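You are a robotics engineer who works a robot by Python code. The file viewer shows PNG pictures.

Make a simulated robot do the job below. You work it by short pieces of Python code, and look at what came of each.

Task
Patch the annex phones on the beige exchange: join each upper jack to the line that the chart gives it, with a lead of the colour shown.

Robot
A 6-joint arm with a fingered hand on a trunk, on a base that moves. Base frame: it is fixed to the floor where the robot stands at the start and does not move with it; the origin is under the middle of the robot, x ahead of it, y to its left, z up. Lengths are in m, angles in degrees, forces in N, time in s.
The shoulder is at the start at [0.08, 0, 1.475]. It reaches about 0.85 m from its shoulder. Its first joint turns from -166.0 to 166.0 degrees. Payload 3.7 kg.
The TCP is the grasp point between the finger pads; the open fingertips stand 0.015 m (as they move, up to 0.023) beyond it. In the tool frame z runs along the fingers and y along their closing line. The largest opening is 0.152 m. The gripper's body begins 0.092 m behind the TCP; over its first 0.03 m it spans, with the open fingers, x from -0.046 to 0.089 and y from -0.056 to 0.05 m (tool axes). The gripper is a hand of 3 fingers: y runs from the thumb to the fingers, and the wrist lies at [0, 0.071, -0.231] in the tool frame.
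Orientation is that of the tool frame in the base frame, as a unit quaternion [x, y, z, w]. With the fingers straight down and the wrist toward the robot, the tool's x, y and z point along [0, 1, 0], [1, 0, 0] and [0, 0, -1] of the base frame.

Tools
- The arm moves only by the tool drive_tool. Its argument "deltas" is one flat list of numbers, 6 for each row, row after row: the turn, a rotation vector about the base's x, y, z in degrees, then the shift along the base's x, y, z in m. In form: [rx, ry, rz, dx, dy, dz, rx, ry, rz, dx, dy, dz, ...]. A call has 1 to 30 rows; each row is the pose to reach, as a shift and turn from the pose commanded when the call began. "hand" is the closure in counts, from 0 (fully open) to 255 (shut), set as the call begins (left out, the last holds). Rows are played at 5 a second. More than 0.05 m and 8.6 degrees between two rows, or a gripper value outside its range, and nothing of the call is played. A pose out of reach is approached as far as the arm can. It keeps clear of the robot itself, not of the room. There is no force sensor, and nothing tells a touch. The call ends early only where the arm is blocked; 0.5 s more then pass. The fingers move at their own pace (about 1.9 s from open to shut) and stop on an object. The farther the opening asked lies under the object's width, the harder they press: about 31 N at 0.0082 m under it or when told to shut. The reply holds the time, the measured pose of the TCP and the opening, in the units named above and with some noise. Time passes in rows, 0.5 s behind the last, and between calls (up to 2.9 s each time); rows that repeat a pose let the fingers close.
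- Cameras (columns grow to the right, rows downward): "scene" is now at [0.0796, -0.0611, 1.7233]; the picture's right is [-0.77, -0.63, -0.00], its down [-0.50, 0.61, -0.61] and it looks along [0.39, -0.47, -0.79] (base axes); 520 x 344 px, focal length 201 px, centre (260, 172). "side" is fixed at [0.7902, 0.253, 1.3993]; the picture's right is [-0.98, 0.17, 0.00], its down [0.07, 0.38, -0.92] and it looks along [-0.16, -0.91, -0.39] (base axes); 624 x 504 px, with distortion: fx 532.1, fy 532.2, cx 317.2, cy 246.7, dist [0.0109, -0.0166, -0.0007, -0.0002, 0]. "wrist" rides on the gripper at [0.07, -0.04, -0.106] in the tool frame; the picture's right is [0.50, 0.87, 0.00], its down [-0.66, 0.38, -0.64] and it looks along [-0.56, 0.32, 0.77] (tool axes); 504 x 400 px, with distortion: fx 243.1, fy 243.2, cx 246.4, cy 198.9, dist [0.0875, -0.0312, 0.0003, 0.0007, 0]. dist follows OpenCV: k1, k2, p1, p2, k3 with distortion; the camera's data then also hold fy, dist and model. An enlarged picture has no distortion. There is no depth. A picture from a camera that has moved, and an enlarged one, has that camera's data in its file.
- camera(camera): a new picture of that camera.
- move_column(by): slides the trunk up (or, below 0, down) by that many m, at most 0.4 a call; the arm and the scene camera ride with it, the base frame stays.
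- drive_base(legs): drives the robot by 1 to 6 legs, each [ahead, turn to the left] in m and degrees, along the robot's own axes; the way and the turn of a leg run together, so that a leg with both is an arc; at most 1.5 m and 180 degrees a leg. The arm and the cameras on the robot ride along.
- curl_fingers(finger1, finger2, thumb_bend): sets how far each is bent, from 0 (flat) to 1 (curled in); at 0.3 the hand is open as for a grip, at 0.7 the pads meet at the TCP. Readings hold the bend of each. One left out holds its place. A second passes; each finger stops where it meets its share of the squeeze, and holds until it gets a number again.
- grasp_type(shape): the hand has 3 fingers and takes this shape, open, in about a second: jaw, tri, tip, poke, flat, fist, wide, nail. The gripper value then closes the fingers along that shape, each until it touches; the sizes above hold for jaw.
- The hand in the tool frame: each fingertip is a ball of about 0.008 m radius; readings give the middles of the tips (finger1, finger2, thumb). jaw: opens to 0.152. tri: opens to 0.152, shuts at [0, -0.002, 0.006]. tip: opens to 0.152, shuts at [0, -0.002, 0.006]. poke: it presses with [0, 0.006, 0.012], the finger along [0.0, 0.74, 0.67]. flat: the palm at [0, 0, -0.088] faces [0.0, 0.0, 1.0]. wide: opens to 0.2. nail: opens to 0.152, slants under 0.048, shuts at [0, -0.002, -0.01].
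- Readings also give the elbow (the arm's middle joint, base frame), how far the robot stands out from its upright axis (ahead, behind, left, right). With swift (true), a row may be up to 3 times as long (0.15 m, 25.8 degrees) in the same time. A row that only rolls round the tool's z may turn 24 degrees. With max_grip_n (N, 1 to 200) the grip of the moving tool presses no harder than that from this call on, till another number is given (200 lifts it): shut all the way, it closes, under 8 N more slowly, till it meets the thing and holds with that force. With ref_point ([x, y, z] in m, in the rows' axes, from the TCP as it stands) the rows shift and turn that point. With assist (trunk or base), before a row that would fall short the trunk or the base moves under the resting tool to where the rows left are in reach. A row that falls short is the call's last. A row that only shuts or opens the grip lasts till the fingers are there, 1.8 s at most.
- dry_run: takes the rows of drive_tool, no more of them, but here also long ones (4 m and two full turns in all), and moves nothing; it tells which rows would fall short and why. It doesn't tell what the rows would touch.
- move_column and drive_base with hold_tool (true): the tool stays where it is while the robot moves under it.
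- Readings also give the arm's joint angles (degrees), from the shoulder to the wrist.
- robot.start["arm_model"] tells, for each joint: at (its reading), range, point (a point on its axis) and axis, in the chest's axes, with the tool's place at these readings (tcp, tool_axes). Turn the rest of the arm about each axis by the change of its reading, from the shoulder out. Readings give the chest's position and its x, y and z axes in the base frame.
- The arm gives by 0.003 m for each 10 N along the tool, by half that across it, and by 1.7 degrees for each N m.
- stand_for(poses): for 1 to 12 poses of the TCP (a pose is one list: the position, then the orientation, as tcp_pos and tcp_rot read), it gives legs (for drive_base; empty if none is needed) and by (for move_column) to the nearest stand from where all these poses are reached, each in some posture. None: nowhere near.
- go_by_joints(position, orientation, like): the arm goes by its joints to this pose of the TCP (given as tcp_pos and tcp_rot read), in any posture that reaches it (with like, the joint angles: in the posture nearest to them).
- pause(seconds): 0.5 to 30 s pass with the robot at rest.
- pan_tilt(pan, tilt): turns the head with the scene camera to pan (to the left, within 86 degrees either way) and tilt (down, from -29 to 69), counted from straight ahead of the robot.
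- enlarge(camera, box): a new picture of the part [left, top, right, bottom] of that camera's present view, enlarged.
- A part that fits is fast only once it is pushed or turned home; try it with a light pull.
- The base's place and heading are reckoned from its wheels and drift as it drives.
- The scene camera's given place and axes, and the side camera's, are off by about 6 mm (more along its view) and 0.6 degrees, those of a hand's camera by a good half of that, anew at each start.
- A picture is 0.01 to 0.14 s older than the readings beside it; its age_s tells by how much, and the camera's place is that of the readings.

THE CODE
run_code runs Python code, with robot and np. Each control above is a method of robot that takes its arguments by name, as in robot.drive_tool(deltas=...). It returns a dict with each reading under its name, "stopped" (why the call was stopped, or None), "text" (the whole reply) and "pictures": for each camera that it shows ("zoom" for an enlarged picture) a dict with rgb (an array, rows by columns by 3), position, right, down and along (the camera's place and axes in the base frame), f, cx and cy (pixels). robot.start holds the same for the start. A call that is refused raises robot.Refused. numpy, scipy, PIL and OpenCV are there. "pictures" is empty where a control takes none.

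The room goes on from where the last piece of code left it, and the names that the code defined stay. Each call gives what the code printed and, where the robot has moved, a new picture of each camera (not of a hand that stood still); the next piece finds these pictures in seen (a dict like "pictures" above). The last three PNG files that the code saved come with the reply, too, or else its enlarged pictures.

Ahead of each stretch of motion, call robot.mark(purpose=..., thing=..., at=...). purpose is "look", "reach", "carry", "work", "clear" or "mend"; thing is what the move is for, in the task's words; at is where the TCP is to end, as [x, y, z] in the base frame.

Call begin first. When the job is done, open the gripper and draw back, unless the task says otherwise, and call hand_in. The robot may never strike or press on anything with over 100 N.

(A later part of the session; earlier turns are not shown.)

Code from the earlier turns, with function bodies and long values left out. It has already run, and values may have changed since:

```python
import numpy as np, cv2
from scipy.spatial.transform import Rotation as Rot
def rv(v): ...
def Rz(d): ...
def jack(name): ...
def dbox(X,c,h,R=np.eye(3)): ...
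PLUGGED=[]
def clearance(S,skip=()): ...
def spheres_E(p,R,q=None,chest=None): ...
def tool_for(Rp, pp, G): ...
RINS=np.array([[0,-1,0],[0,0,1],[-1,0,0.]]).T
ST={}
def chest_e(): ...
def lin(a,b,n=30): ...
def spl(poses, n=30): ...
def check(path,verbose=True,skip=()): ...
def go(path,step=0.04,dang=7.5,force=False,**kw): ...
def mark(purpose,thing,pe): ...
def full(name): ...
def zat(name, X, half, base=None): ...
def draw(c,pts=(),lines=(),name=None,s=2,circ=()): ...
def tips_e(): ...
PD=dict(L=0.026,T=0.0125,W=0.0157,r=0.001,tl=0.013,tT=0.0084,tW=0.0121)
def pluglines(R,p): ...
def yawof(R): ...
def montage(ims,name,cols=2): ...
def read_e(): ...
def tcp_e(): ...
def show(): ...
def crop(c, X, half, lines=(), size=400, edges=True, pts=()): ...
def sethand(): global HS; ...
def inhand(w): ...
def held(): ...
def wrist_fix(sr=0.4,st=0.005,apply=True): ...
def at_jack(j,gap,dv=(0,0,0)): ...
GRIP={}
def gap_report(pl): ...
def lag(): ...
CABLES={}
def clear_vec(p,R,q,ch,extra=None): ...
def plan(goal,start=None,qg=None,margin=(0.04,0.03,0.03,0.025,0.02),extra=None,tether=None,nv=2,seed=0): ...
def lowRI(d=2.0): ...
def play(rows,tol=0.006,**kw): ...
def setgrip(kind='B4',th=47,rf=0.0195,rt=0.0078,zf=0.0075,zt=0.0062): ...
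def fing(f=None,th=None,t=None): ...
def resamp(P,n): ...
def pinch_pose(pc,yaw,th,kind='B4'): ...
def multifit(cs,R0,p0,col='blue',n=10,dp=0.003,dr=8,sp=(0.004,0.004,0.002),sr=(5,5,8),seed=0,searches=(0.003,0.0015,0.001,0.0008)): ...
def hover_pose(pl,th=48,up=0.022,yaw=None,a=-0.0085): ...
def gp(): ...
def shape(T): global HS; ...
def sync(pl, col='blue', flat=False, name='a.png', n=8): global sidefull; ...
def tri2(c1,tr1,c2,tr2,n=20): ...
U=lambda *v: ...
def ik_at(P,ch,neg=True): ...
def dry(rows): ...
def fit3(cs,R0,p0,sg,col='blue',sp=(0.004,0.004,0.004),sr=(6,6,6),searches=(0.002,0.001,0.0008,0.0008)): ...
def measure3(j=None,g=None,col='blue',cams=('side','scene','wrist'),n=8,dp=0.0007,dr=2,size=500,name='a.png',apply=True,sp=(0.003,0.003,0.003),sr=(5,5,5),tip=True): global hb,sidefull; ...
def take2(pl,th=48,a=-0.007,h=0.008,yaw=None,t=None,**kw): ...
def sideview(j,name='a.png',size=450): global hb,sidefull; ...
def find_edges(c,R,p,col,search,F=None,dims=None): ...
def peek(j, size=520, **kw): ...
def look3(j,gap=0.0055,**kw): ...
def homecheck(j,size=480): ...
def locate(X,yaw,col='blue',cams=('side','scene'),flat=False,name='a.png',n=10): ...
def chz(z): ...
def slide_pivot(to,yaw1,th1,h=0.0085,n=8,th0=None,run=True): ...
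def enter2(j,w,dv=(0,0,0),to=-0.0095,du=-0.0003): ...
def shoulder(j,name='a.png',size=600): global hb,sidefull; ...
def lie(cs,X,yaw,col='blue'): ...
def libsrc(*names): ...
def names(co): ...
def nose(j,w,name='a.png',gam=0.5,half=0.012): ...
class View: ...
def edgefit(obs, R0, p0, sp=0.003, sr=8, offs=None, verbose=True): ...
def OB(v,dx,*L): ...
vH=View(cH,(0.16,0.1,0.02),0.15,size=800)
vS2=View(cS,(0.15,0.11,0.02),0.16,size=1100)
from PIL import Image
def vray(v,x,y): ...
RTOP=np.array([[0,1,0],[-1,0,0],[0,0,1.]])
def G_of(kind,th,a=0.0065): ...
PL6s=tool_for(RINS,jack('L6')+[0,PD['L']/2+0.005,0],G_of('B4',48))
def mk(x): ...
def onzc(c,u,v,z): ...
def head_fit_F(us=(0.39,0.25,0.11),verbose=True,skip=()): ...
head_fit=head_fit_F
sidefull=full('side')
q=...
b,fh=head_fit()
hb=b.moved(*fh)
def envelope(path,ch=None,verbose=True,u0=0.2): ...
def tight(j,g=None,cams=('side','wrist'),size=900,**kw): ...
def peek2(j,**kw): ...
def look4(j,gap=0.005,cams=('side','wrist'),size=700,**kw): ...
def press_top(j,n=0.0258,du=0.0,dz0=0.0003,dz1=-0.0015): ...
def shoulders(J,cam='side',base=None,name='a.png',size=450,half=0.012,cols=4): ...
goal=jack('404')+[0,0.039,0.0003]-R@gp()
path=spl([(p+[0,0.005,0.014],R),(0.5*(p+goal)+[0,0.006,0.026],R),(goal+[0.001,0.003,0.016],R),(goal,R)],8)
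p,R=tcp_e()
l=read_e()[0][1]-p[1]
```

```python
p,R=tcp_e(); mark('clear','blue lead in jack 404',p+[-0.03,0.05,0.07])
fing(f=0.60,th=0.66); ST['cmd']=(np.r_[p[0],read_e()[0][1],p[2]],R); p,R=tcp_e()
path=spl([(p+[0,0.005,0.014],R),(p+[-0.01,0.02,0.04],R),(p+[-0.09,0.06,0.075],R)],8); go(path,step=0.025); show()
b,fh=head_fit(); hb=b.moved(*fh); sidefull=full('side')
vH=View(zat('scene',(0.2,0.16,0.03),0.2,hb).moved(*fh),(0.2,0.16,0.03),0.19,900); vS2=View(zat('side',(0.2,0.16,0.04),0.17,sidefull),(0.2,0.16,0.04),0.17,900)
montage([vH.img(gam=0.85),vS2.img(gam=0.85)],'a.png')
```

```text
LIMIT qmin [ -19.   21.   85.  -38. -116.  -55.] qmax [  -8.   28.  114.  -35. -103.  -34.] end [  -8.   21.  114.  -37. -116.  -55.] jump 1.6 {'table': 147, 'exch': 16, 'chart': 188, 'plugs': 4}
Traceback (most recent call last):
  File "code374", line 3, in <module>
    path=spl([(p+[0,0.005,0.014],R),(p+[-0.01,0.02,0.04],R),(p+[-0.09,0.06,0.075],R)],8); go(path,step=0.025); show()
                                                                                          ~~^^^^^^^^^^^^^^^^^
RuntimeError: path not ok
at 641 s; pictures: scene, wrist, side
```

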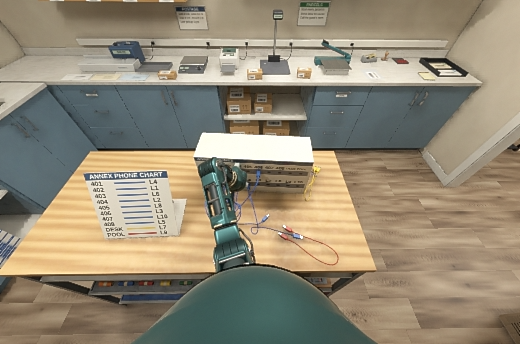

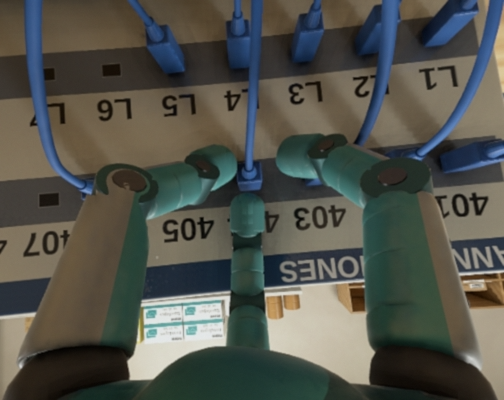

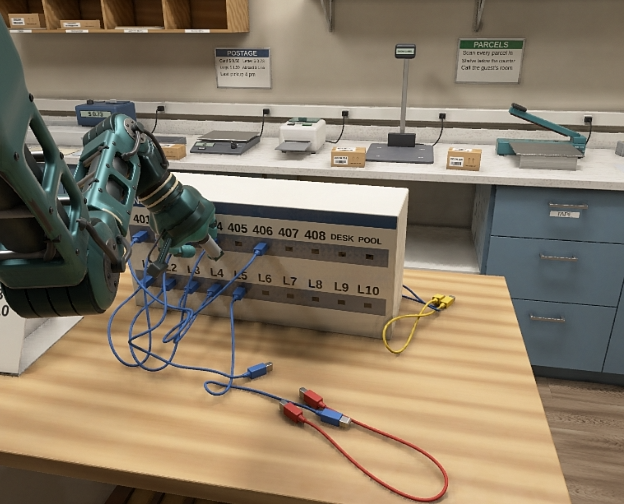

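```python
b,fh=head_fit(); hb=b.moved(*fh); sidefull=full('side')
vH=View(zat('scene',(0.16,0.16,0.02),0.15,hb).moved(*fh),(0.16,0.16,0.02),0.15,800); vS2=View(zat('side',(0.22,0.16,0.04),0.14,sidefull),(0.23,0.16,0.04),0.16,1100)
im=np.zeros((900,1900,3),np.uint8); im[:800,:800]=vH.img(gam=0.85); im[:,800:]=vS2.img(gam=0.85)[100:1000]; Image.fromarray(im).save('a.png')
X2=onzc(sidefull,259,371,0.007); print(X2)
```

```text
face: n 59 inl 59 med 0.44 rot [-0.11 -0.12  0.17] shift mm [-0.55  5.01  1.48]
[0.184  0.1485 0.007 ]
at 641 s; pictures: a.png
```

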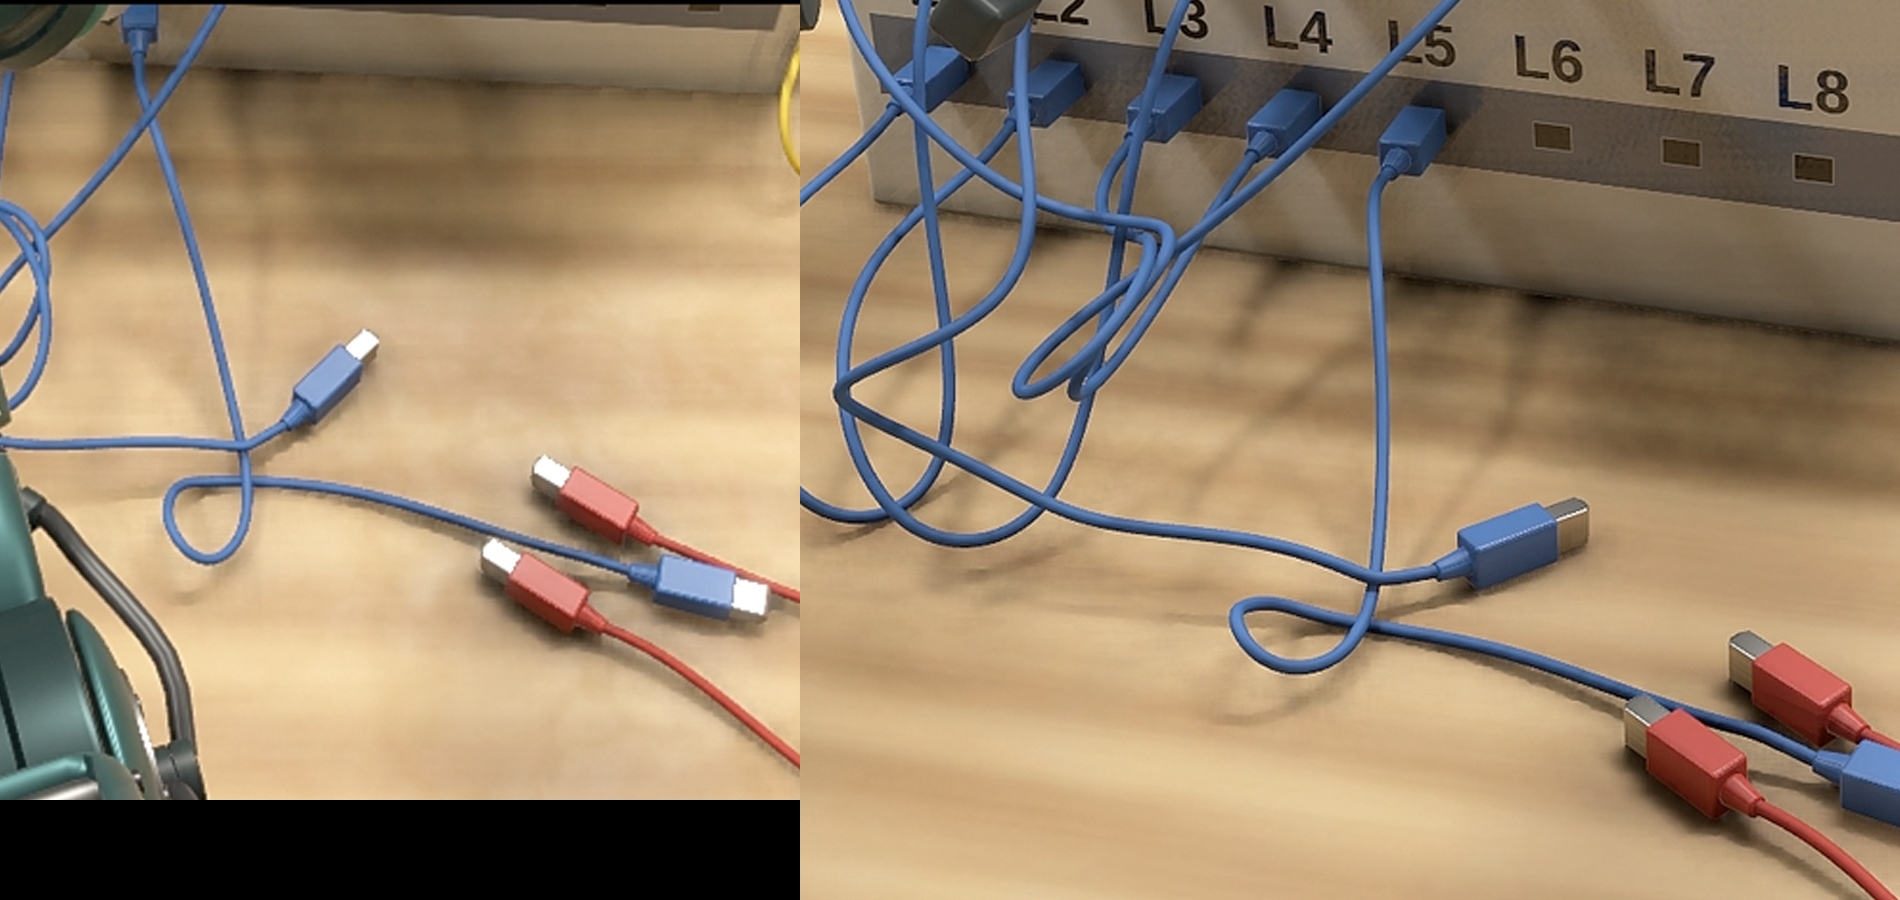

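```python
pF2=locate(X2,-130,name='b.png')
S_=lambda L:[(x-800,y+100) for x,y in L]
CE=tri2(vH,[(140,70),(150,115),(175,195),(205,300),(232,410),(246,470),(246,520),(232,552),(212,560),(180,543),(167,512),(180,485),(230,481),(320,487),(420,512),(530,543),(630,571)],vS2,S_([(1385,180),(1374,220),(1378,330),(1383,450),(1380,560),(1368,615),(1340,655),(1300,668),(1255,652),(1235,620),(1260,603),(1320,615),(1420,635),(1540,661),(1650,698),(1750,735),(1815,762)]),n=24)
print((CE*1e3).round().astype(int).tolist())
CFp=tri2(vH,[(290,425),(265,438),(240,446),(170,441),(80,443),(0,443)],vS2,S_([(1440,571),(1410,578),(1375,578),(1300,550),(1240,537),(1150,526),(1090,518),(1040,497),(940,452)]),n=8); print((CFp*1e3).round().astype(int).tolist())
```

```text
score 145.0 med 0.47 [0.1863 0.1506 0.0079] yaw -130.5 tilt [-0.5  1.6  0. ] off [[0.0, -0.1, -0.2], [-1.2, 2.2, 1.3]]
gap mm [1 0 0 0 0 0 0 0 0 0 1 0 0 0 1 1 1 0 1 0 0 0 0 1]
[[267, 47, 64], [261, 67, 62], [254, 84, 57], [248, 99, 49], [242, 111, 36], [236, 124, 24], [231, 137, 13], [226, 153, 7], [220, 169, 2], [216, 188, 2], [216, 207, 5], [226, 223, 12], [240, 214, 10], [242, 198, 11], [227, 186, -1], [210, 187, -1], [192, 187, 0], [175, 190, 3], [158, 196, 6], [141, 200, 6], [124, 204, 6], [108, 208, 6], [91, 211, 5], [75, 215, 5]]
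gap mm [0 0 0 0 0 0 0 0]
[[201, 167, 8], [215, 175, 8], [230, 181, 17], [245, 181, 20], [261, 182, 21], [276, 185, 22], [291, 187, 22], [307, 188, 24]]
at 641 s; pictures: b.png
```

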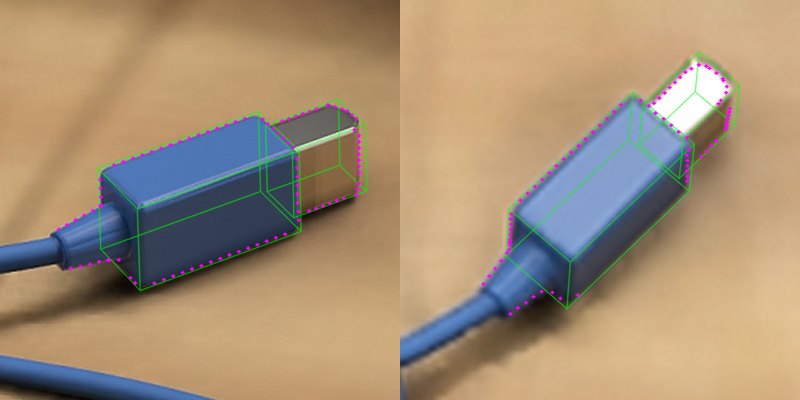

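```python
CE[:,2]=np.maximum(CE[:,2],0.002); CABLES['E']=resamp(CE,45)
CABLES['F']=resamp(np.r_[CFp[2:],[[0.345,0.195,0.035],[0.385,0.2,0.05],[0.385,0.18,0.065],[0.365,0.15,0.09],[0.362,0.1,0.13],[0.362,0.045,0.152]]],36)
CABLES['B']=resamp([[0.317,0.04,0.152],[0.315,0.08,0.14],[0.312,0.13,0.095],[0.31,0.18,0.045],[0.33,0.215,0.02],[0.37,0.21,0.02],[0.40,0.17,0.04],[0.408,0.1,0.06],[0.408,0.04,0.0625]],36)
CABLES['D']=resamp([[0.225,0.04,0.152],[0.232,0.07,0.142],[0.265,0.11,0.112],[0.30,0.15,0.08],[0.325,0.18,0.06],[0.31,0.195,0.06],[0.295,0.16,0.07],[0.31,0.12,0.07],[0.355,0.08,0.063],[0.362,0.04,0.0625]],36)
def cabs(path,ch=None,every=1):
    ch=ch or chest_e(); o={k:1 for k in CABLES}
    for P in path[::every]:
        S=spheres_E(*P,ik_at(P,ch),ch)
        for k,C in CABLES.items(): o[k]=min(o[k],(np.linalg.norm(S[:,None,:3]-C[None],axis=2)-S[:,3:4]).min())
    return {k:round(1e3*v) for k,v in o.items()}
setgrip('B4',48); pF2=(Rz(-130.5),np.array([0.1865,0.150,0.00715]))
hp=hover_pose(pF2,th=48,up=0.022,a=-0.006); Pk=pinch_pose(pF2[1]+pF2[0]@[-0.0065,0,0.001],-130.5,48)
for z in (0.575,0.52,0.47,0.44): print(z,[None if (q:=ik_at(P,chz(z))) is None else q.round() for P in (hp,Pk,PL6s)])
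print(cabs([hp]),cabs([Pk]),cabs([PL6s],chz(0.44)))
im=draw(zat('side',(0.28,0.14,0.06),0.16,sidefull),lines=[(C[i],C[i+1]) for C in CABLES.values() for i in range(len(C)-1)],s=2); montage([im],'a.png')
```

```text
0.575 [array([ -15.,   12.,   82.,  -29., -105.,   17.]), array([ -14.,   13.,   76.,  -28., -101.,   19.]), None]
0.52 [array([ -15.,   12.,   93.,  -31., -115.,   11.]), array([ -14.,   12.,   88.,  -30., -111.,   13.]), None]
0.47 [array([ -15.,   14.,  102.,  -34., -124.,    5.]), array([ -14.,   14.,   98.,  -33., -120.,    7.]), array([ 25.,  36.,  35.,  65., -85., -59.])]
0.44 [array([ -15.,   16.,  106.,  -37., -129.,    0.]), array([ -14.,   15.,  102.,  -35., -125.,    3.]), array([ 25.,  32.,  50.,  65., -89., -49.])]
{'D': 31, 'C': 47, 'E': 16, 'F': 25, 'B': 45} {'D': 30, 'C': 50, 'E': -4, 'F': 13, 'B': 41} {'D': 40, 'C': 82, 'E': 35, 'F': 46, 'B': 92}
at 641 s; pictures: a.png
```

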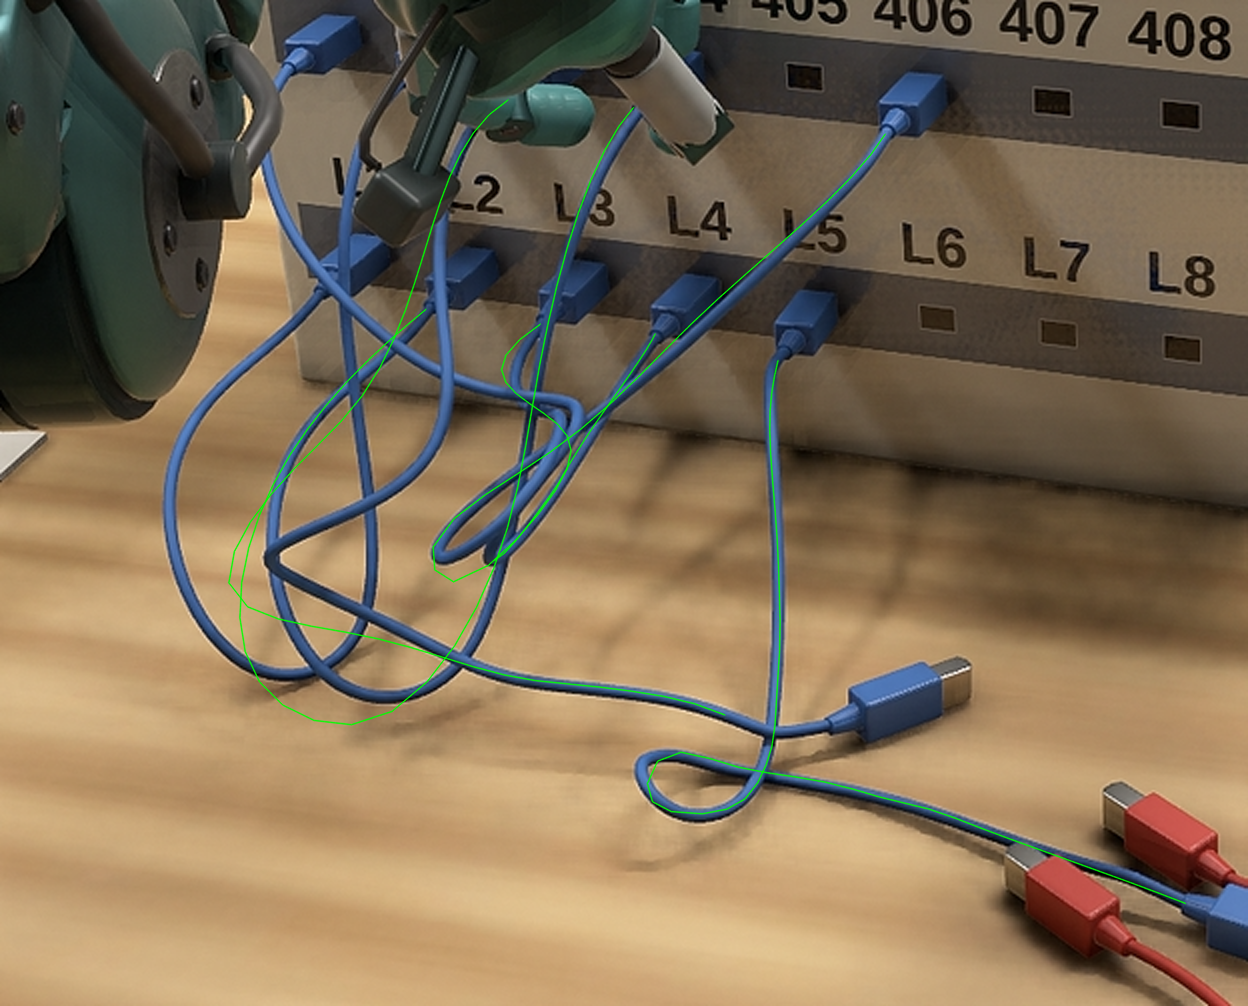

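```python
for th in (44,46,48): print(th,cabs([pinch_pose(pF2[1]+pF2[0]@[-0.0065,0,0.001],-130.5,th)]))
setgrip('B4',46); hp=hover_pose(pF2,th=46,up=0.022,a=-0.006)
p,R=tcp_e(); up=(p+[-0.004,0.012,0.03],R)
path=lin((p,R),up,8)+plan(hp,start=up,qg=ik_at(hp,chest_e()),margin=(0.04,0.03,0.03,0.025,0.035)); ok,best=check(path); print(cabs(path[10:]))
if ok and min(v for k,v in cabs(path[10:]).items())>8:
    mark('reach','second plug of the '+ST['what'],hp[0]-[0,0,0.022]); go(path); fing(f=0.593,th=0.70); show()
    ws,w,d=sync(pF2)
```

```text
44 {'D': 33, 'C': 50, 'E': -3, 'F': 16, 'B': 43}
46 {'D': 32, 'C': 50, 'E': -3, 'F': 15, 'B': 42}
48 {'D': 30, 'C': 50, 'E': -4, 'F': 13, 'B': 41}
plan len 0.27 clear(table,exch,chart,plugs,cables) [ 17.  26. 191.  22.  16.] mid [ 59.  55. 197.  45.  32.] tcp lo [0.19 0.05 0.04] hi [0.31 0.16 0.2 ]
ok qmin [ -19.    8.   82.  -36. -114.  -38.] qmax [ -14.   28.  108.  -28. -103.   15.] end [ -14.   12.   82.  -28. -107.   15.] jump 1.2 {'table': 17, 'exch': 15, 'chart': 188, 'plugs': 4}
{'D': 31, 'C': 47, 'E': 16, 'F': 26, 'B': 29}
ok qmin [ -19.    8.   82.  -36. -114.  -38.] qmax [ -14.   28.  108.  -28. -103.   15.] end [ -14.   12.   82.  -28. -107.   15.] jump 1.2 {'table': 17, 'exch': 15, 'chart': 188, 'plugs': 4}
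t 644.2 cmd [0.1868 0.1641 0.0375] read-cmd mm [2.5 2.1 0.8] 0.5 q [ -13.6   12.3   82.8  -27.2 -106.9   15.5] bend [0.59, 0.63, 0.7] tips [[0.0243, 0.0149, 0.0074], [-0.0182, 0.01, 0.007], [0.0003, -0.0083, 0.0063]]
score 45.4 plug: n [61] inl 59 med 0.55 rot [-0.   0.   0.8] shift mm [ 2.04  1.52 -0.  ]
score 53.7 plug: n [56] inl 55 med 0.13 rot [0.1 1.2 0.5] shift mm [-3.72  2.44 -4.14]
side [0.1868 0.1495 0.0072] -131.8 wrist [0.1852 0.15   0.006 ] -129.8 d mm [ 1.6 -0.5  1.2]
at 644 s; pictures: scene, wrist, side, a.png
```

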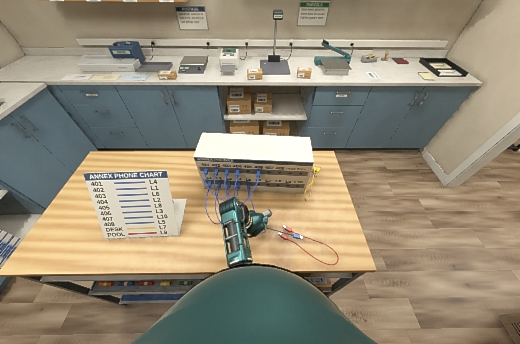

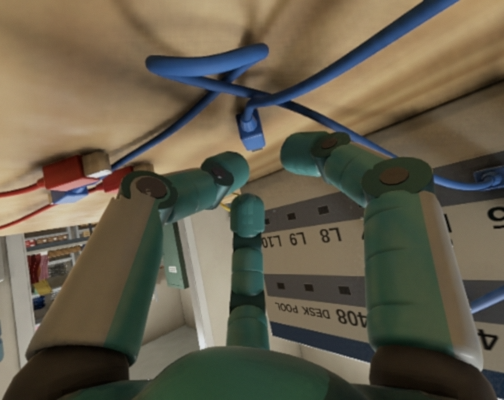

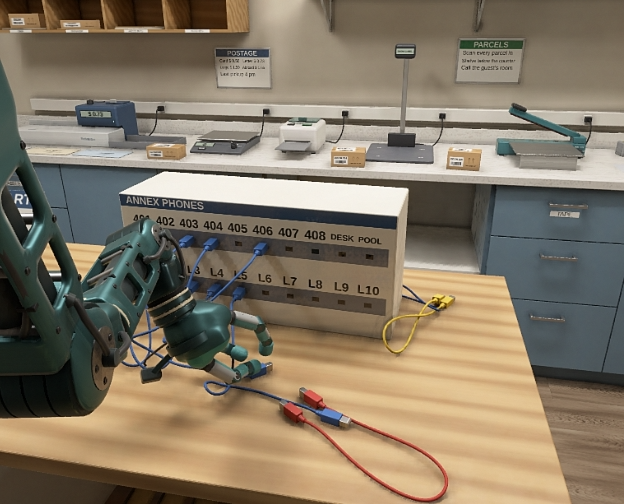

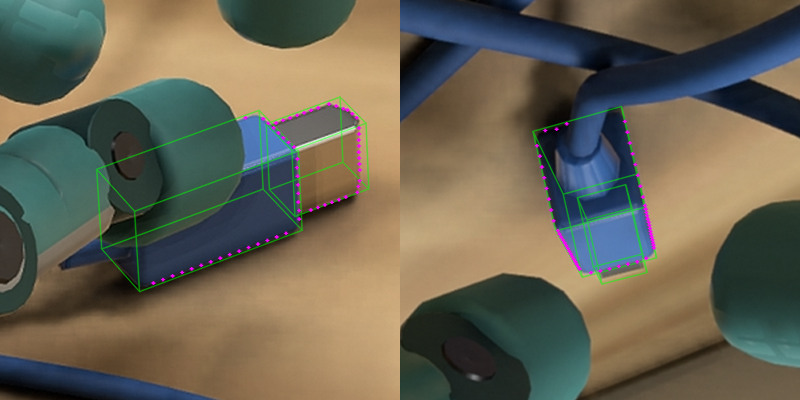

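```python
f=wrist_fix(sr=0.3,st=0.004)
cw=zat('wrist',pF2[1],0.04); cs=zat('side',pF2[1],0.03,sidefull)
best=None
for k in range(6):
    o=fit3([cs,cw],pF2[0],pF2[1]+np.random.default_rng(k).normal(size=3)*0.0007*(k>0),[0.0002,0.0005],'blue',(0.001,0.001,0.0005),(1,1,2))
    if best is None or o[0]>best[0]: best=o
print(best[0],best[1][1],yawof(best[1][0]),(best[2]*1e3).round(1)); print(tcp_e()[0],read_e()[0])
```

```text
face: n 25 inl 25 med 0.47 rot [-0.05 -0.54 -0.15] shift mm [ 3.37 -0.86  1.35]
104.49249232995497 [0.1872 0.1488 0.0067] -130.09518011142026 [[ 0.2  0.   0.1]
 [-1.3 -0.3  0.3]]
[0.1901 0.1634 0.0381] [0.1897 0.1648 0.0382]
at 644 s; pictures: 2724_zoom.png, 2726_zoom.png, 2727_zoom.png
```

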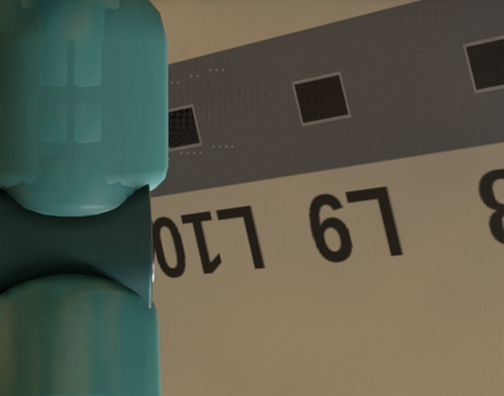

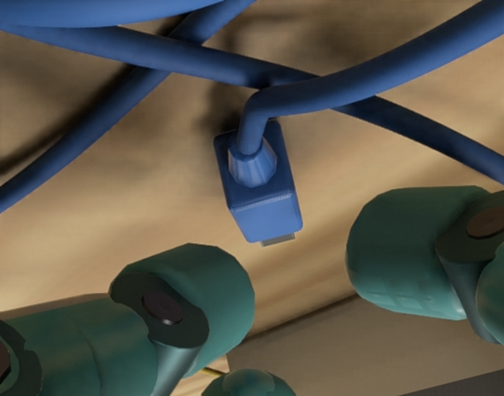

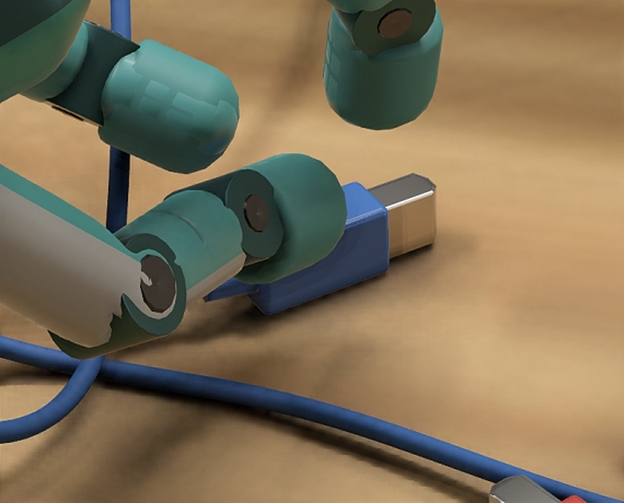

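```python
p,R=tcp_e(); ST['cmd']=(p+0.7*best[2][1],R); pl=(Rz(-130.3),np.array([0.1871,0.149,0.00715]))
take2(pl,th=46,a=-0.0062,h=0.0087,yaw=-130.3,t=0.64)
w=measure3(None,held(),cams=('side','wrist'),sp=(0.002,0.002,0.001),sr=(5,4,5),dr=3,n=10,size=600,apply=False); print(Rot.from_matrix(pl[0].T@w[0]).as_rotvec(degrees=True).round(1))
```

```text
ok qmin [ -13.   12.   77.  -28. -106.   15.] qmax [ -13.   13.   82.  -27. -102.   17.] end [ -13.   13.   77.  -27. -102.   17.] jump 1.8 {'table': -1, 'exch': 135, 'chart': 223, 'plugs': 110}
lag mm [-1.4  1.1  0.1] rot [0.1 0.  0.2] tips [[0.0243, 0.0149, 0.0074], [-0.0182, 0.01, 0.007], [0.0003, -0.0083, 0.0063]]
balls (a,t,height) mm  left [-7.5 19.4  7.9] right [ -6.2 -14.    8.3] tucked [ 12.4 -13.6  26.5]
bend [0.66, 0.63, 0.68] [[0.0144, 0.0076, 0.0056], [-0.0182, 0.01, 0.007], [-0.0004, -0.011, 0.0062]] tips apart 23.8
score 56.5 n [43, 22] med 0.39 offsets [[0.0, 0.0, -0.0], [-0.4, -0.2, 0.2]]
   pinch in plug [[-10.8, 10.6, 1.2], [-5.0, -12.4, 3.4]]
[ 12.6  -3.2 -14.7]
at 647 s; pictures: scene, wrist, side, a.png
```

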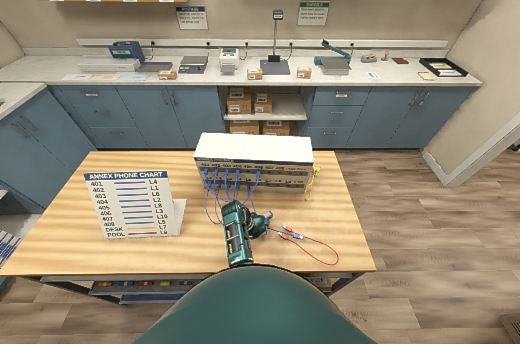

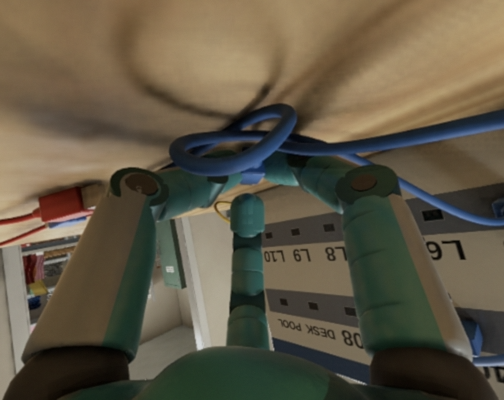

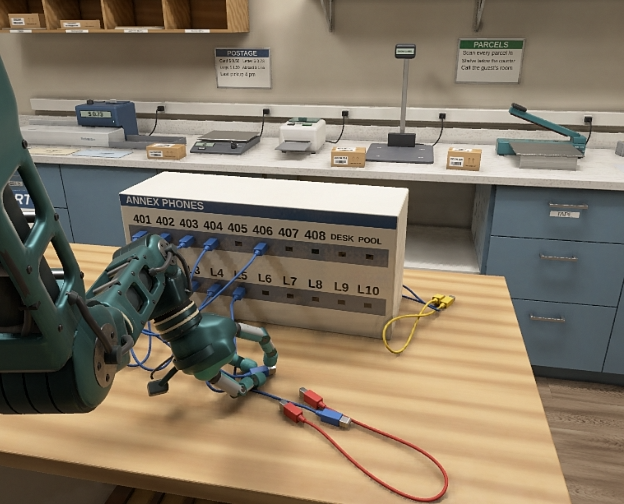

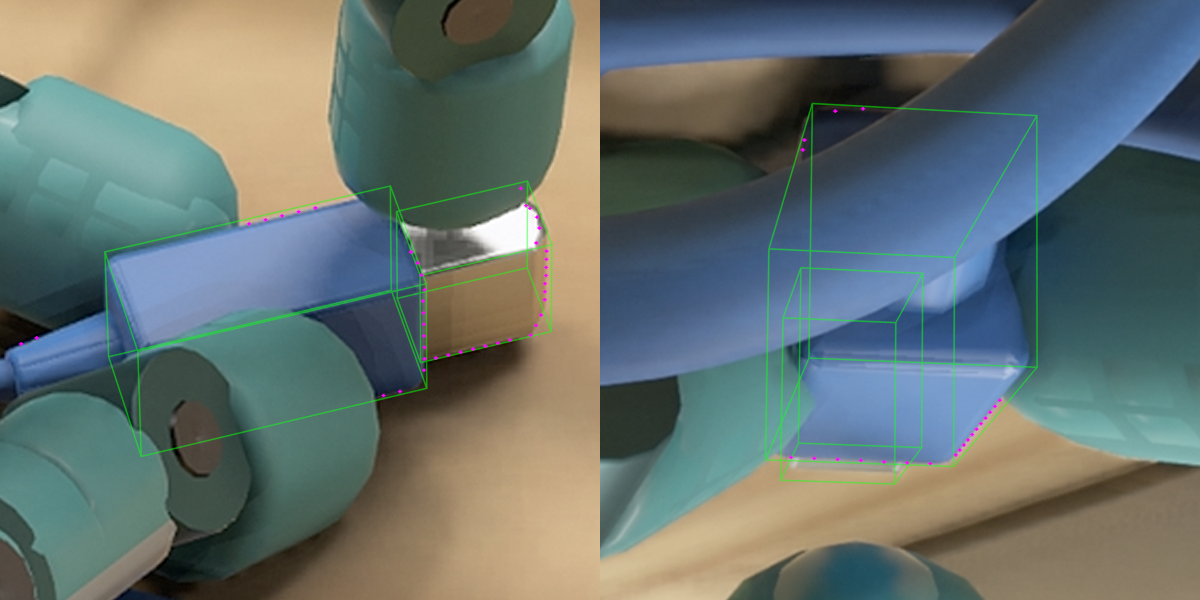

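```python
inhand(w); c_=chz(0.44)
for RI in (RINS,lowRI(1.5)):
    ST['RI']=RI
    for gap in (0.005,-0.006):
        P=at_jack('L6',gap); q=ik_at(P,c_); print(gap,None if q is None else q.round(),(clear_vec(*P,q,c_)*1e3).round(),cabs([P],c_))
print(ST['r']['bend'],ST['r']['fingertips'])
```

```text
0.005 [ 26.  30.  56.  58. -87. -64.] [  4.   8. 336.  32.  28.] {'D': 44, 'C': 79, 'E': 28, 'F': 36, 'B': 103}
-0.006 [ 25.  32.  52.  58. -86. -65.] [  4.  -3. 337.  32.  33.] {'D': 44, 'C': 81, 'E': 33, 'F': 39, 'B': 106}
0.005 [ 26.  30.  57.  58. -89. -62.] [  6.   8. 336.  32.  32.] {'D': 43, 'C': 79, 'E': 32, 'F': 38, 'B': 103}
-0.006 [ 25.  32.  53.  58. -87. -63.] [  6.  -3. 337.  32.  37.] {'D': 43, 'C': 81, 'E': 37, 'F': 41, 'B': 106}
[0.66, 0.63, 0.68] [[0.0144, 0.0076, 0.0056], [-0.0182, 0.01, 0.007], [-0.0004, -0.011, 0.0062]]
at 647 s; pictures: none, as the robot has not moved
```

```python
mark('mend','pinch the second plug of the '+ST['what']+' squarely',tcp_e()[0])
fing(f=0.598,th=0.672); lag()
g=(Rz(-136),pl[1].copy()); sidefull=full('side')
cs=zat('side',g[1],0.03,sidefull); ws=multifit([cs],*g,col='blue',sp=(0.004,0.004,1e-5),sr=(0.01,0.01,8),n=10,dp=0.0015,dr=4); print(ws[1],yawof(ws[0]))
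cw=zat('wrist',g[1],0.025); montage([crop(cs,ws[1],0.03,pluglines(*ws),size=600),crop(cw,ws[1],0.022,pluglines(*ws),size=600)],'a.png'); gap_report(ws)
```

```text
lag mm [-0.4  0.7 -0.1] rot [ 0.1 -0.   0.1] tips [[0.0247, 0.014, 0.0074], [-0.0182, 0.01, 0.007], [0.0002, -0.0098, 0.008]]
score 23.0 plug: n [49] inl 31 med 1.78 rot [ -0.    0.  -25.5] shift mm [-4.64 -2.45 -0.  ]
[0.1899 0.1553 0.0072] -160.11794084795815
balls (a,t,height) mm  left [-11.7  17.4   7.2] right [  7.4 -10.9   6.4] tucked [22.3 -0.7 26.5]
at 649 s; pictures: scene, wrist, side, a.png
```

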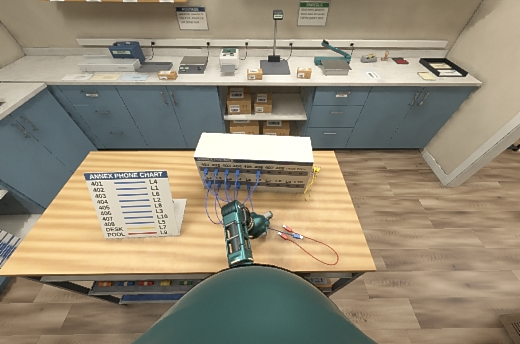

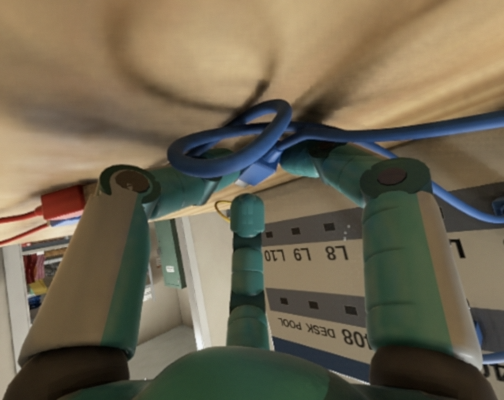

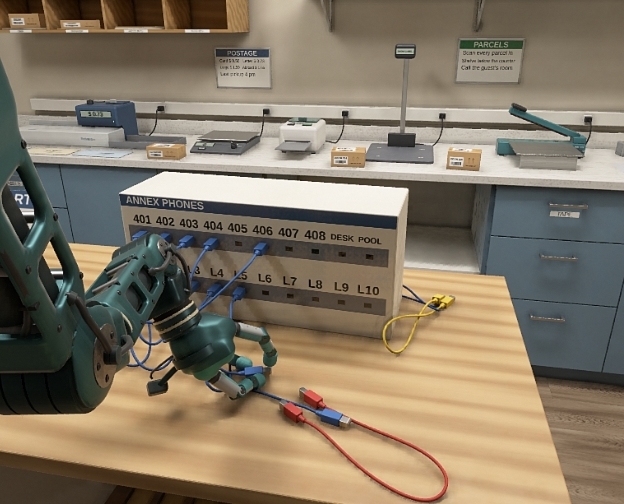

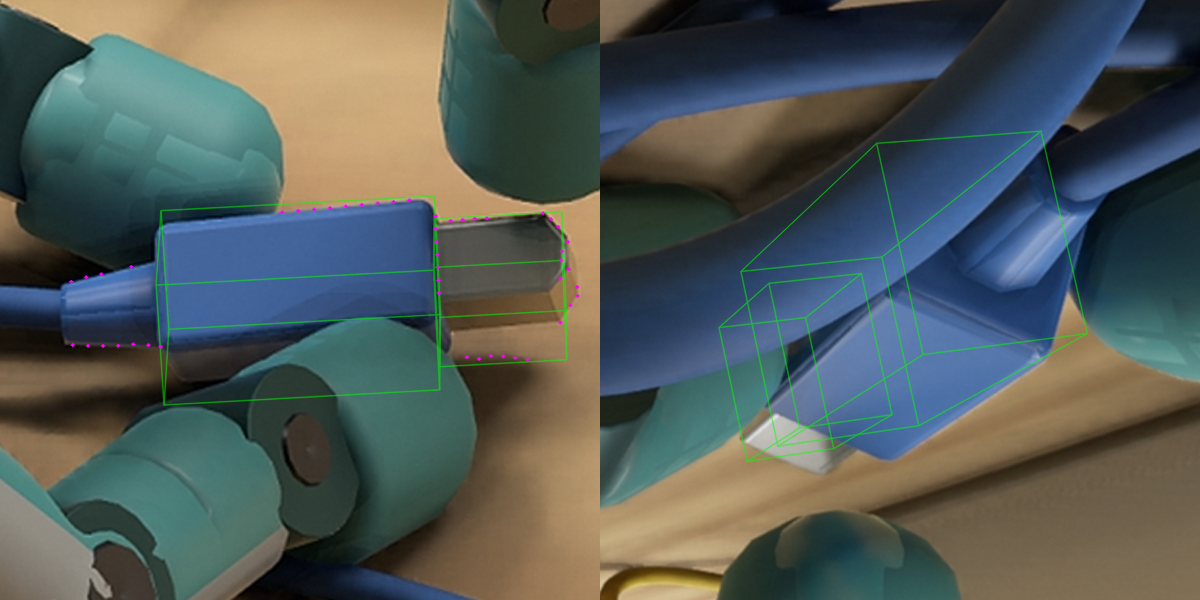

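```python
best=None; rng=np.random.default_rng(1)
for k in range(14):
    R_g=Rz(-156+rng.normal()*4)@rv([np.radians(36+rng.normal()*4),0,0])
    o=fit3([cs,cw],R_g,np.array([0.188,0.153,0.0095])+rng.normal(size=3)*0.0012,[0.0002,0.0008],'blue',(0.003,0.003,0.003),(6,6,6),searches=(0.003,0.002,0.001,0.0008))
    if best is None or o[0]>best[0]: best=o
w=best[1]; ST['lastE']=best[4]; print(best[0],w[1],yawof(w[0]),Rot.from_matrix(Rz(yawof(w[0])).T@w[0]).as_rotvec(degrees=True).round(1),(best[2]*1e3).round(1))
print('tips (a,t,z) about the upright plug',(((tips_e()-w[1]*[1,1,0])@Rz(yawof(w[0])))*1e3).round(1).tolist())
montage([crop(best[3][0],w[1],0.03,pluglines(*w),size=600),crop(best[3][1],w[1],0.022,pluglines(*w),size=600)],'a.png')
```

```text
57.94289988048079 [0.19   0.1548 0.0079] -158.30397088197836 [38.6 -1.6  0.6] [[ 0.  -0.   0. ]
 [-1.   0.1  0.1]]
tips (a,t,z) about the upright plug [[-11.3, 17.3, 7.2], [22.1, -1.9, 26.5], [6.9, -11.6, 6.4]]
at 649 s; pictures: a.png
```

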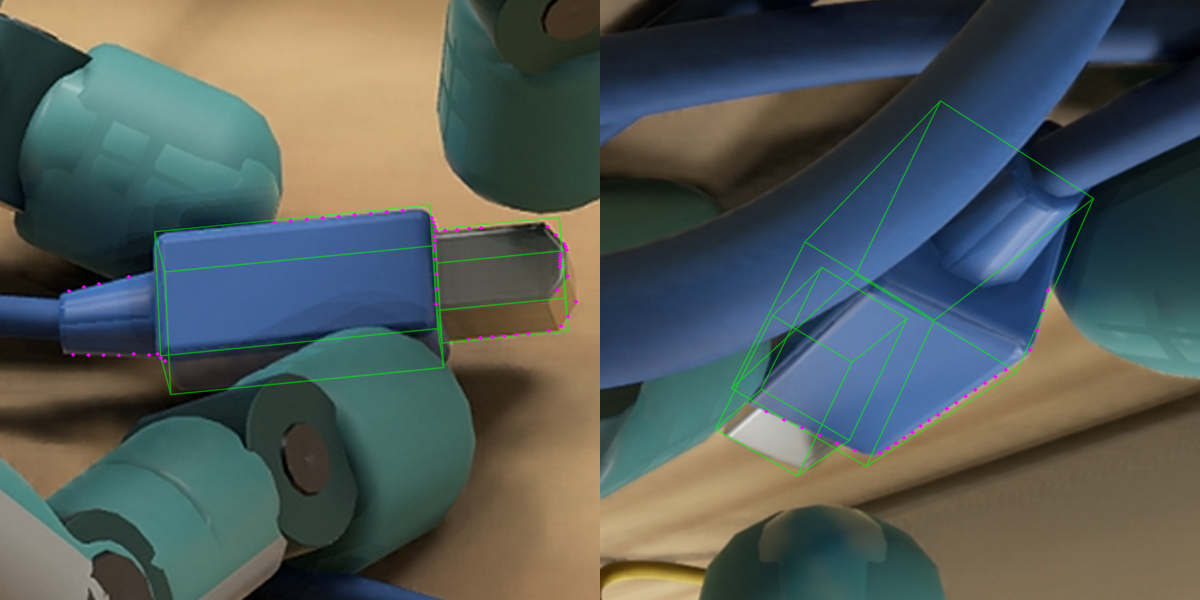

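```python
def G_gen(kind,th,rf,rt,a=0.008,dw=-0.002,spin=0):
    old=dict(GRIP); setgrip(kind,th,rf=rf,rt=rt); G=GRIP['G']; GRIP.update(old); Rg=rv([0,0,np.radians(spin)])@G[0]; return (Rg,G[1]+Rg@[a,0,dw])
def pen(P,name,ch):
    S=spheres_E(*P,ik_at(P,ch),ch); D=np.linalg.norm(S[:,None,:3]-CABLES[name][None],axis=2)-S[:,3:4]; return (D.min(0)[:14]*1e3).round().astype(int).tolist()
c_=chz(0.5)
for kind,T_ in (('B4',[[0.0159,0.0092,0.007],[-0.0173,0.0097,0.006],[0,-0.0115,0.0062]]),('B3',[[-0.006,-0.0035,-0.005],[-0.0159,0.0092,0.007],[0,-0.0115,0.0062]])):
    shape(T_)
    for th in ((48,56,62) if kind=='B4' else (50,56,60)):
        tb=clearance(spheres_E(*pinch_pose([0.19,0.15,0.008],-150,th,kind),None,c_))['table']
        for spin in (-10,0,10):
            G=G_gen(kind,th,0.0184,0.0115,spin=spin); P=tool_for(RTOP,jack('L6')+[0,PD['L']/2+0.005,0],G); q=ik_at(P,c_)
            print(kind,th,spin,'pick table',round(tb*1e3),(clear_vec(*P,q,c_)*1e3).round()[[1,3]],q.round()[4],'D',pen(P,'D',c_),cabs([P],c_)['B'])
sethand()
```

```text
B4 48 -10 pick table -2 [2. 3.] -97.0 D [12, 11, 14, 18, 11, 0, -6, 2, 13, 24, 34, 34, 38, 44] 48
B4 48 0 pick table -2 [ 1. -7.] -93.0 D [3, 3, 8, 17, 15, 4, -5, -1, 9, 20, 32, 44, 50, 56] 50
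B4 48 10 pick table -2 [  1. -11.] -89.0 D [-4, -5, 2, 12, 14, 8, -1, -1, 7, 18, 29, 41, 52, 64] 52
B4 56 -10 pick table -5 [5. 4.] -89.0 D [14, 12, 14, 18, 22, 11, 1, -2, 5, 16, 26, 36, 40, 45] 49
B4 56 0 pick table -5 [ 4. -3.] -85.0 D [6, 4, 5, 11, 20, 16, 6, 1, 4, 13, 23, 33, 44, 56] 50
B4 56 10 pick table -5 [ 4. -6.] -81.0 D [0, -3, -3, 4, 15, 18, 11, 5, 6, 13, 22, 32, 42, 54] 52
B4 62 -10 pick table -19 [7. 4.] -82.0 D [17, 14, 14, 18, 24, 20, 10, 4, 4, 11, 19, 29, 39, 48] 49
B4 62 0 pick table -19 [ 7. -0.] -78.0 D [8, 5, 6, 10, 17, 24, 15, 8, 6, 11, 18, 27, 37, 48] 50
B4 62 10 pick table -19 [ 6. -2.] -75.0 D [3, -2, -3, 2, 10, 20, 20, 13, 10, 13, 18, 26, 36, 47] 52
B3 50 -10 pick table -2 [14. -0.] -83.0 D [4, -5, -6, 3, 10, 7, 3, -7, -2, 9, 19, 30, 41, 53] 18
B3 50 0 pick table -2 [14.  1.] -88.0 D [8, 1, -2, 3, 10, 7, 6, -5, -7, 5, 16, 26, 38, 49] 10
B3 50 10 pick table -2 [15.  7.] -92.0 D [14, 9, 5, 5, 10, 6, 7, -1, -5, 4, 14, 24, 35, 47] 5
B3 56 -10 pick table -4 [17.  2.] -77.0 D [9, 1, -6, -5, 6, 10, 9, -1, -8, 1, 10, 20, 31, 43] 17
B3 56 0 pick table -4 [17.  5.] -82.0 D [13, 6, -1, -5, 3, 10, 8, 4, -4, 0, 7, 17, 28, 40] 9
B3 56 10 pick table -4 [17.  7.] -86.0 D [19, 12, 6, 0, 2, 10, 8, 9, 2, 1, 7, 16, 27, 38] 4
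B3 60 -10 pick table -6 [18.  2.] -72.0 D [13, 6, -4, -6, 1, 12, 10, 5, -4, -3, 4, 14, 25, 37] 17
B3 60 0 pick table -6 [19.  5.] -77.0 D [16, 10, 1, -5, -3, 8, 10, 10, 2, -1, 3, 12, 23, 35] 8
B3 60 10 pick table -6 [18.  7.] -81.0 D [22, 16, 8, 1, -3, 4, 10, 9, 7, 2, 4, 12, 22, 34] 2
at 649 s; pictures: none, as the robot has not moved
```

```python
def plugclear(P,j):
    S=spheres_E(*P,None,chest_e()); d1=dbox(S[:,:3],jack(j)+[0,0.01365,0],np.array([0.00715,0.01365,0.00625]))-S[:,3]
    B=np.array([jack(j)+[0,n,0] for n in (0.029,0.033,0.037)]); d2=(np.linalg.norm(S[:,None,:3]-B[None],axis=2)-S[:,3:4]-[0.0036,0.0031,0.0026]).min(1)
    k=np.argmin(np.minimum(d1,d2)); return round(1e3*min(d1.min(),d2.min())),int(k)
for t2 in ([-0.0173,0.0097,0.006],[-0.0115,0.0069,0.0057]):
  shape([[0.0159,0.0092,0.007],t2,[0,-0.0115,0.0062]])
  for th in (46,49):
    for spin in (-12,-6,0,6):
        G=G_gen('B4',th,0.0184,0.0115,spin=spin); o=[]
        for gap in (0.018,0.012,0.006):
            o.append(plugclear(tool_for(RTOP,jack('L6')+[0,PD['L']/2+gap,0],G),'406'))
        P=tool_for(RTOP,jack('L6')+[0,PD['L']/2+0.006,0],G); print(t2[0],th,spin,o,'L5',plugclear(P,'L5'),'exch',round(1e3*clear_vec(*P,None,c_)[1]))
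sethand()
```

```text
-0.0173 46 -12 [(10, 18), (8, 18), (7, 17)] L5 (10, 8) exch 2
-0.0173 46 -6 [(5, 18), (3, 18), (2, 17)] L5 (11, 8) exch 2
-0.0173 46 0 [(0, 18), (-3, 18), (-3, 17)] L5 (11, 8) exch 1
-0.0173 46 6 [(-2, 18), (-5, 18), (-6, 17)] L5 (12, 8) exch 1
-0.0173 49 -12 [(12, 18), (9, 18), (8, 18)] L5 (10, 8) exch 4
-0.0173 49 -6 [(7, 18), (4, 18), (2, 18)] L5 (11, 8) exch 3
-0.0173 49 0 [(3, 18), (-1, 18), (-3, 18)] L5 (11, 8) exch 3
-0.0173 49 6 [(0, 18), (-4, 18), (-6, 18)] L5 (12, 8) exch 2
-0.0115 46 -12 [(12, 18), (9, 18), (8, 17)] L5 (10, 8) exch 6
-0.0115 46 -6 [(7, 18), (4, 18), (3, 17)] L5 (11, 8) exch 5
-0.0115 46 0 [(3, 18), (0, 18), (-2, 17)] L5 (11, 8) exch 5
-0.0115 46 6 [(1, 17), (-2, 17), (-4, 17)] L5 (12, 8) exch 5
-0.0115 49 -12 [(13, 18), (11, 18), (9, 18)] L5 (10, 8) exch 8
-0.0115 49 -6 [(9, 18), (5, 18), (4, 18)] L5 (11, 8) exch 7
-0.0115 49 0 [(5, 18), (1, 18), (0, 18)] L5 (11, 8) exch 7
-0.0115 49 6 [(3, 18), (0, 18), (-3, 18)] L5 (12, 8) exch 7
at 649 s; pictures: none, as the robot has not moved
```

```python
p,R=tcp_e(); setgrip('B4',47); hp=hover_pose((Rz(-155),np.array([0.189,0.158,0.007])),th=47,up=0.02,a=-0.006)
path=spl([(p+[0,0,0.010],R),hp],8); check(path); print(cabs(path[8:]))
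go(path,step=0.012,dang=7); lag(); sidefull=full('side')
cs=zat('side',(0.189,0.158,0.007),0.03,sidefull); cw=zat('wrist',(0.189,0.158,0.007),0.035)
montage([crop(cs,(0.189,0.158,0.007),0.035,size=600,edges=False),crop(cw,(0.189,0.158,0.007),0.03,size=600,edges=False)],'a.png')
```

```text
ok qmin [ -16.   13.   66.  -28. -112.   16.] qmax [ -13.   23.   80.  -20. -104.   44.] end [ -16.   23.   66.  -20. -112.   44.] jump 3.7 {'table': 7, 'exch': 132, 'chart': 181, 'plugs': 96}
{'D': 7, 'C': 35, 'E': 12, 'F': 16, 'B': 11}
ok qmin [ -16.   13.   66.  -28. -112.   16.] qmax [ -13.   23.   80.  -20. -104.   44.] end [ -16.   23.   66.  -20. -112.   44.] jump 3.7 {'table': 7, 'exch': 132, 'chart': 181, 'plugs': 96}
lag mm [-2.2  1.2 -1.3] rot [0.1 0.3 0.1] tips [[0.0247, 0.014, 0.0074], [-0.0182, 0.01, 0.007], [-0.0004, -0.0156, 0.0074]]
at 651 s; pictures: scene, wrist, side, a.png
```

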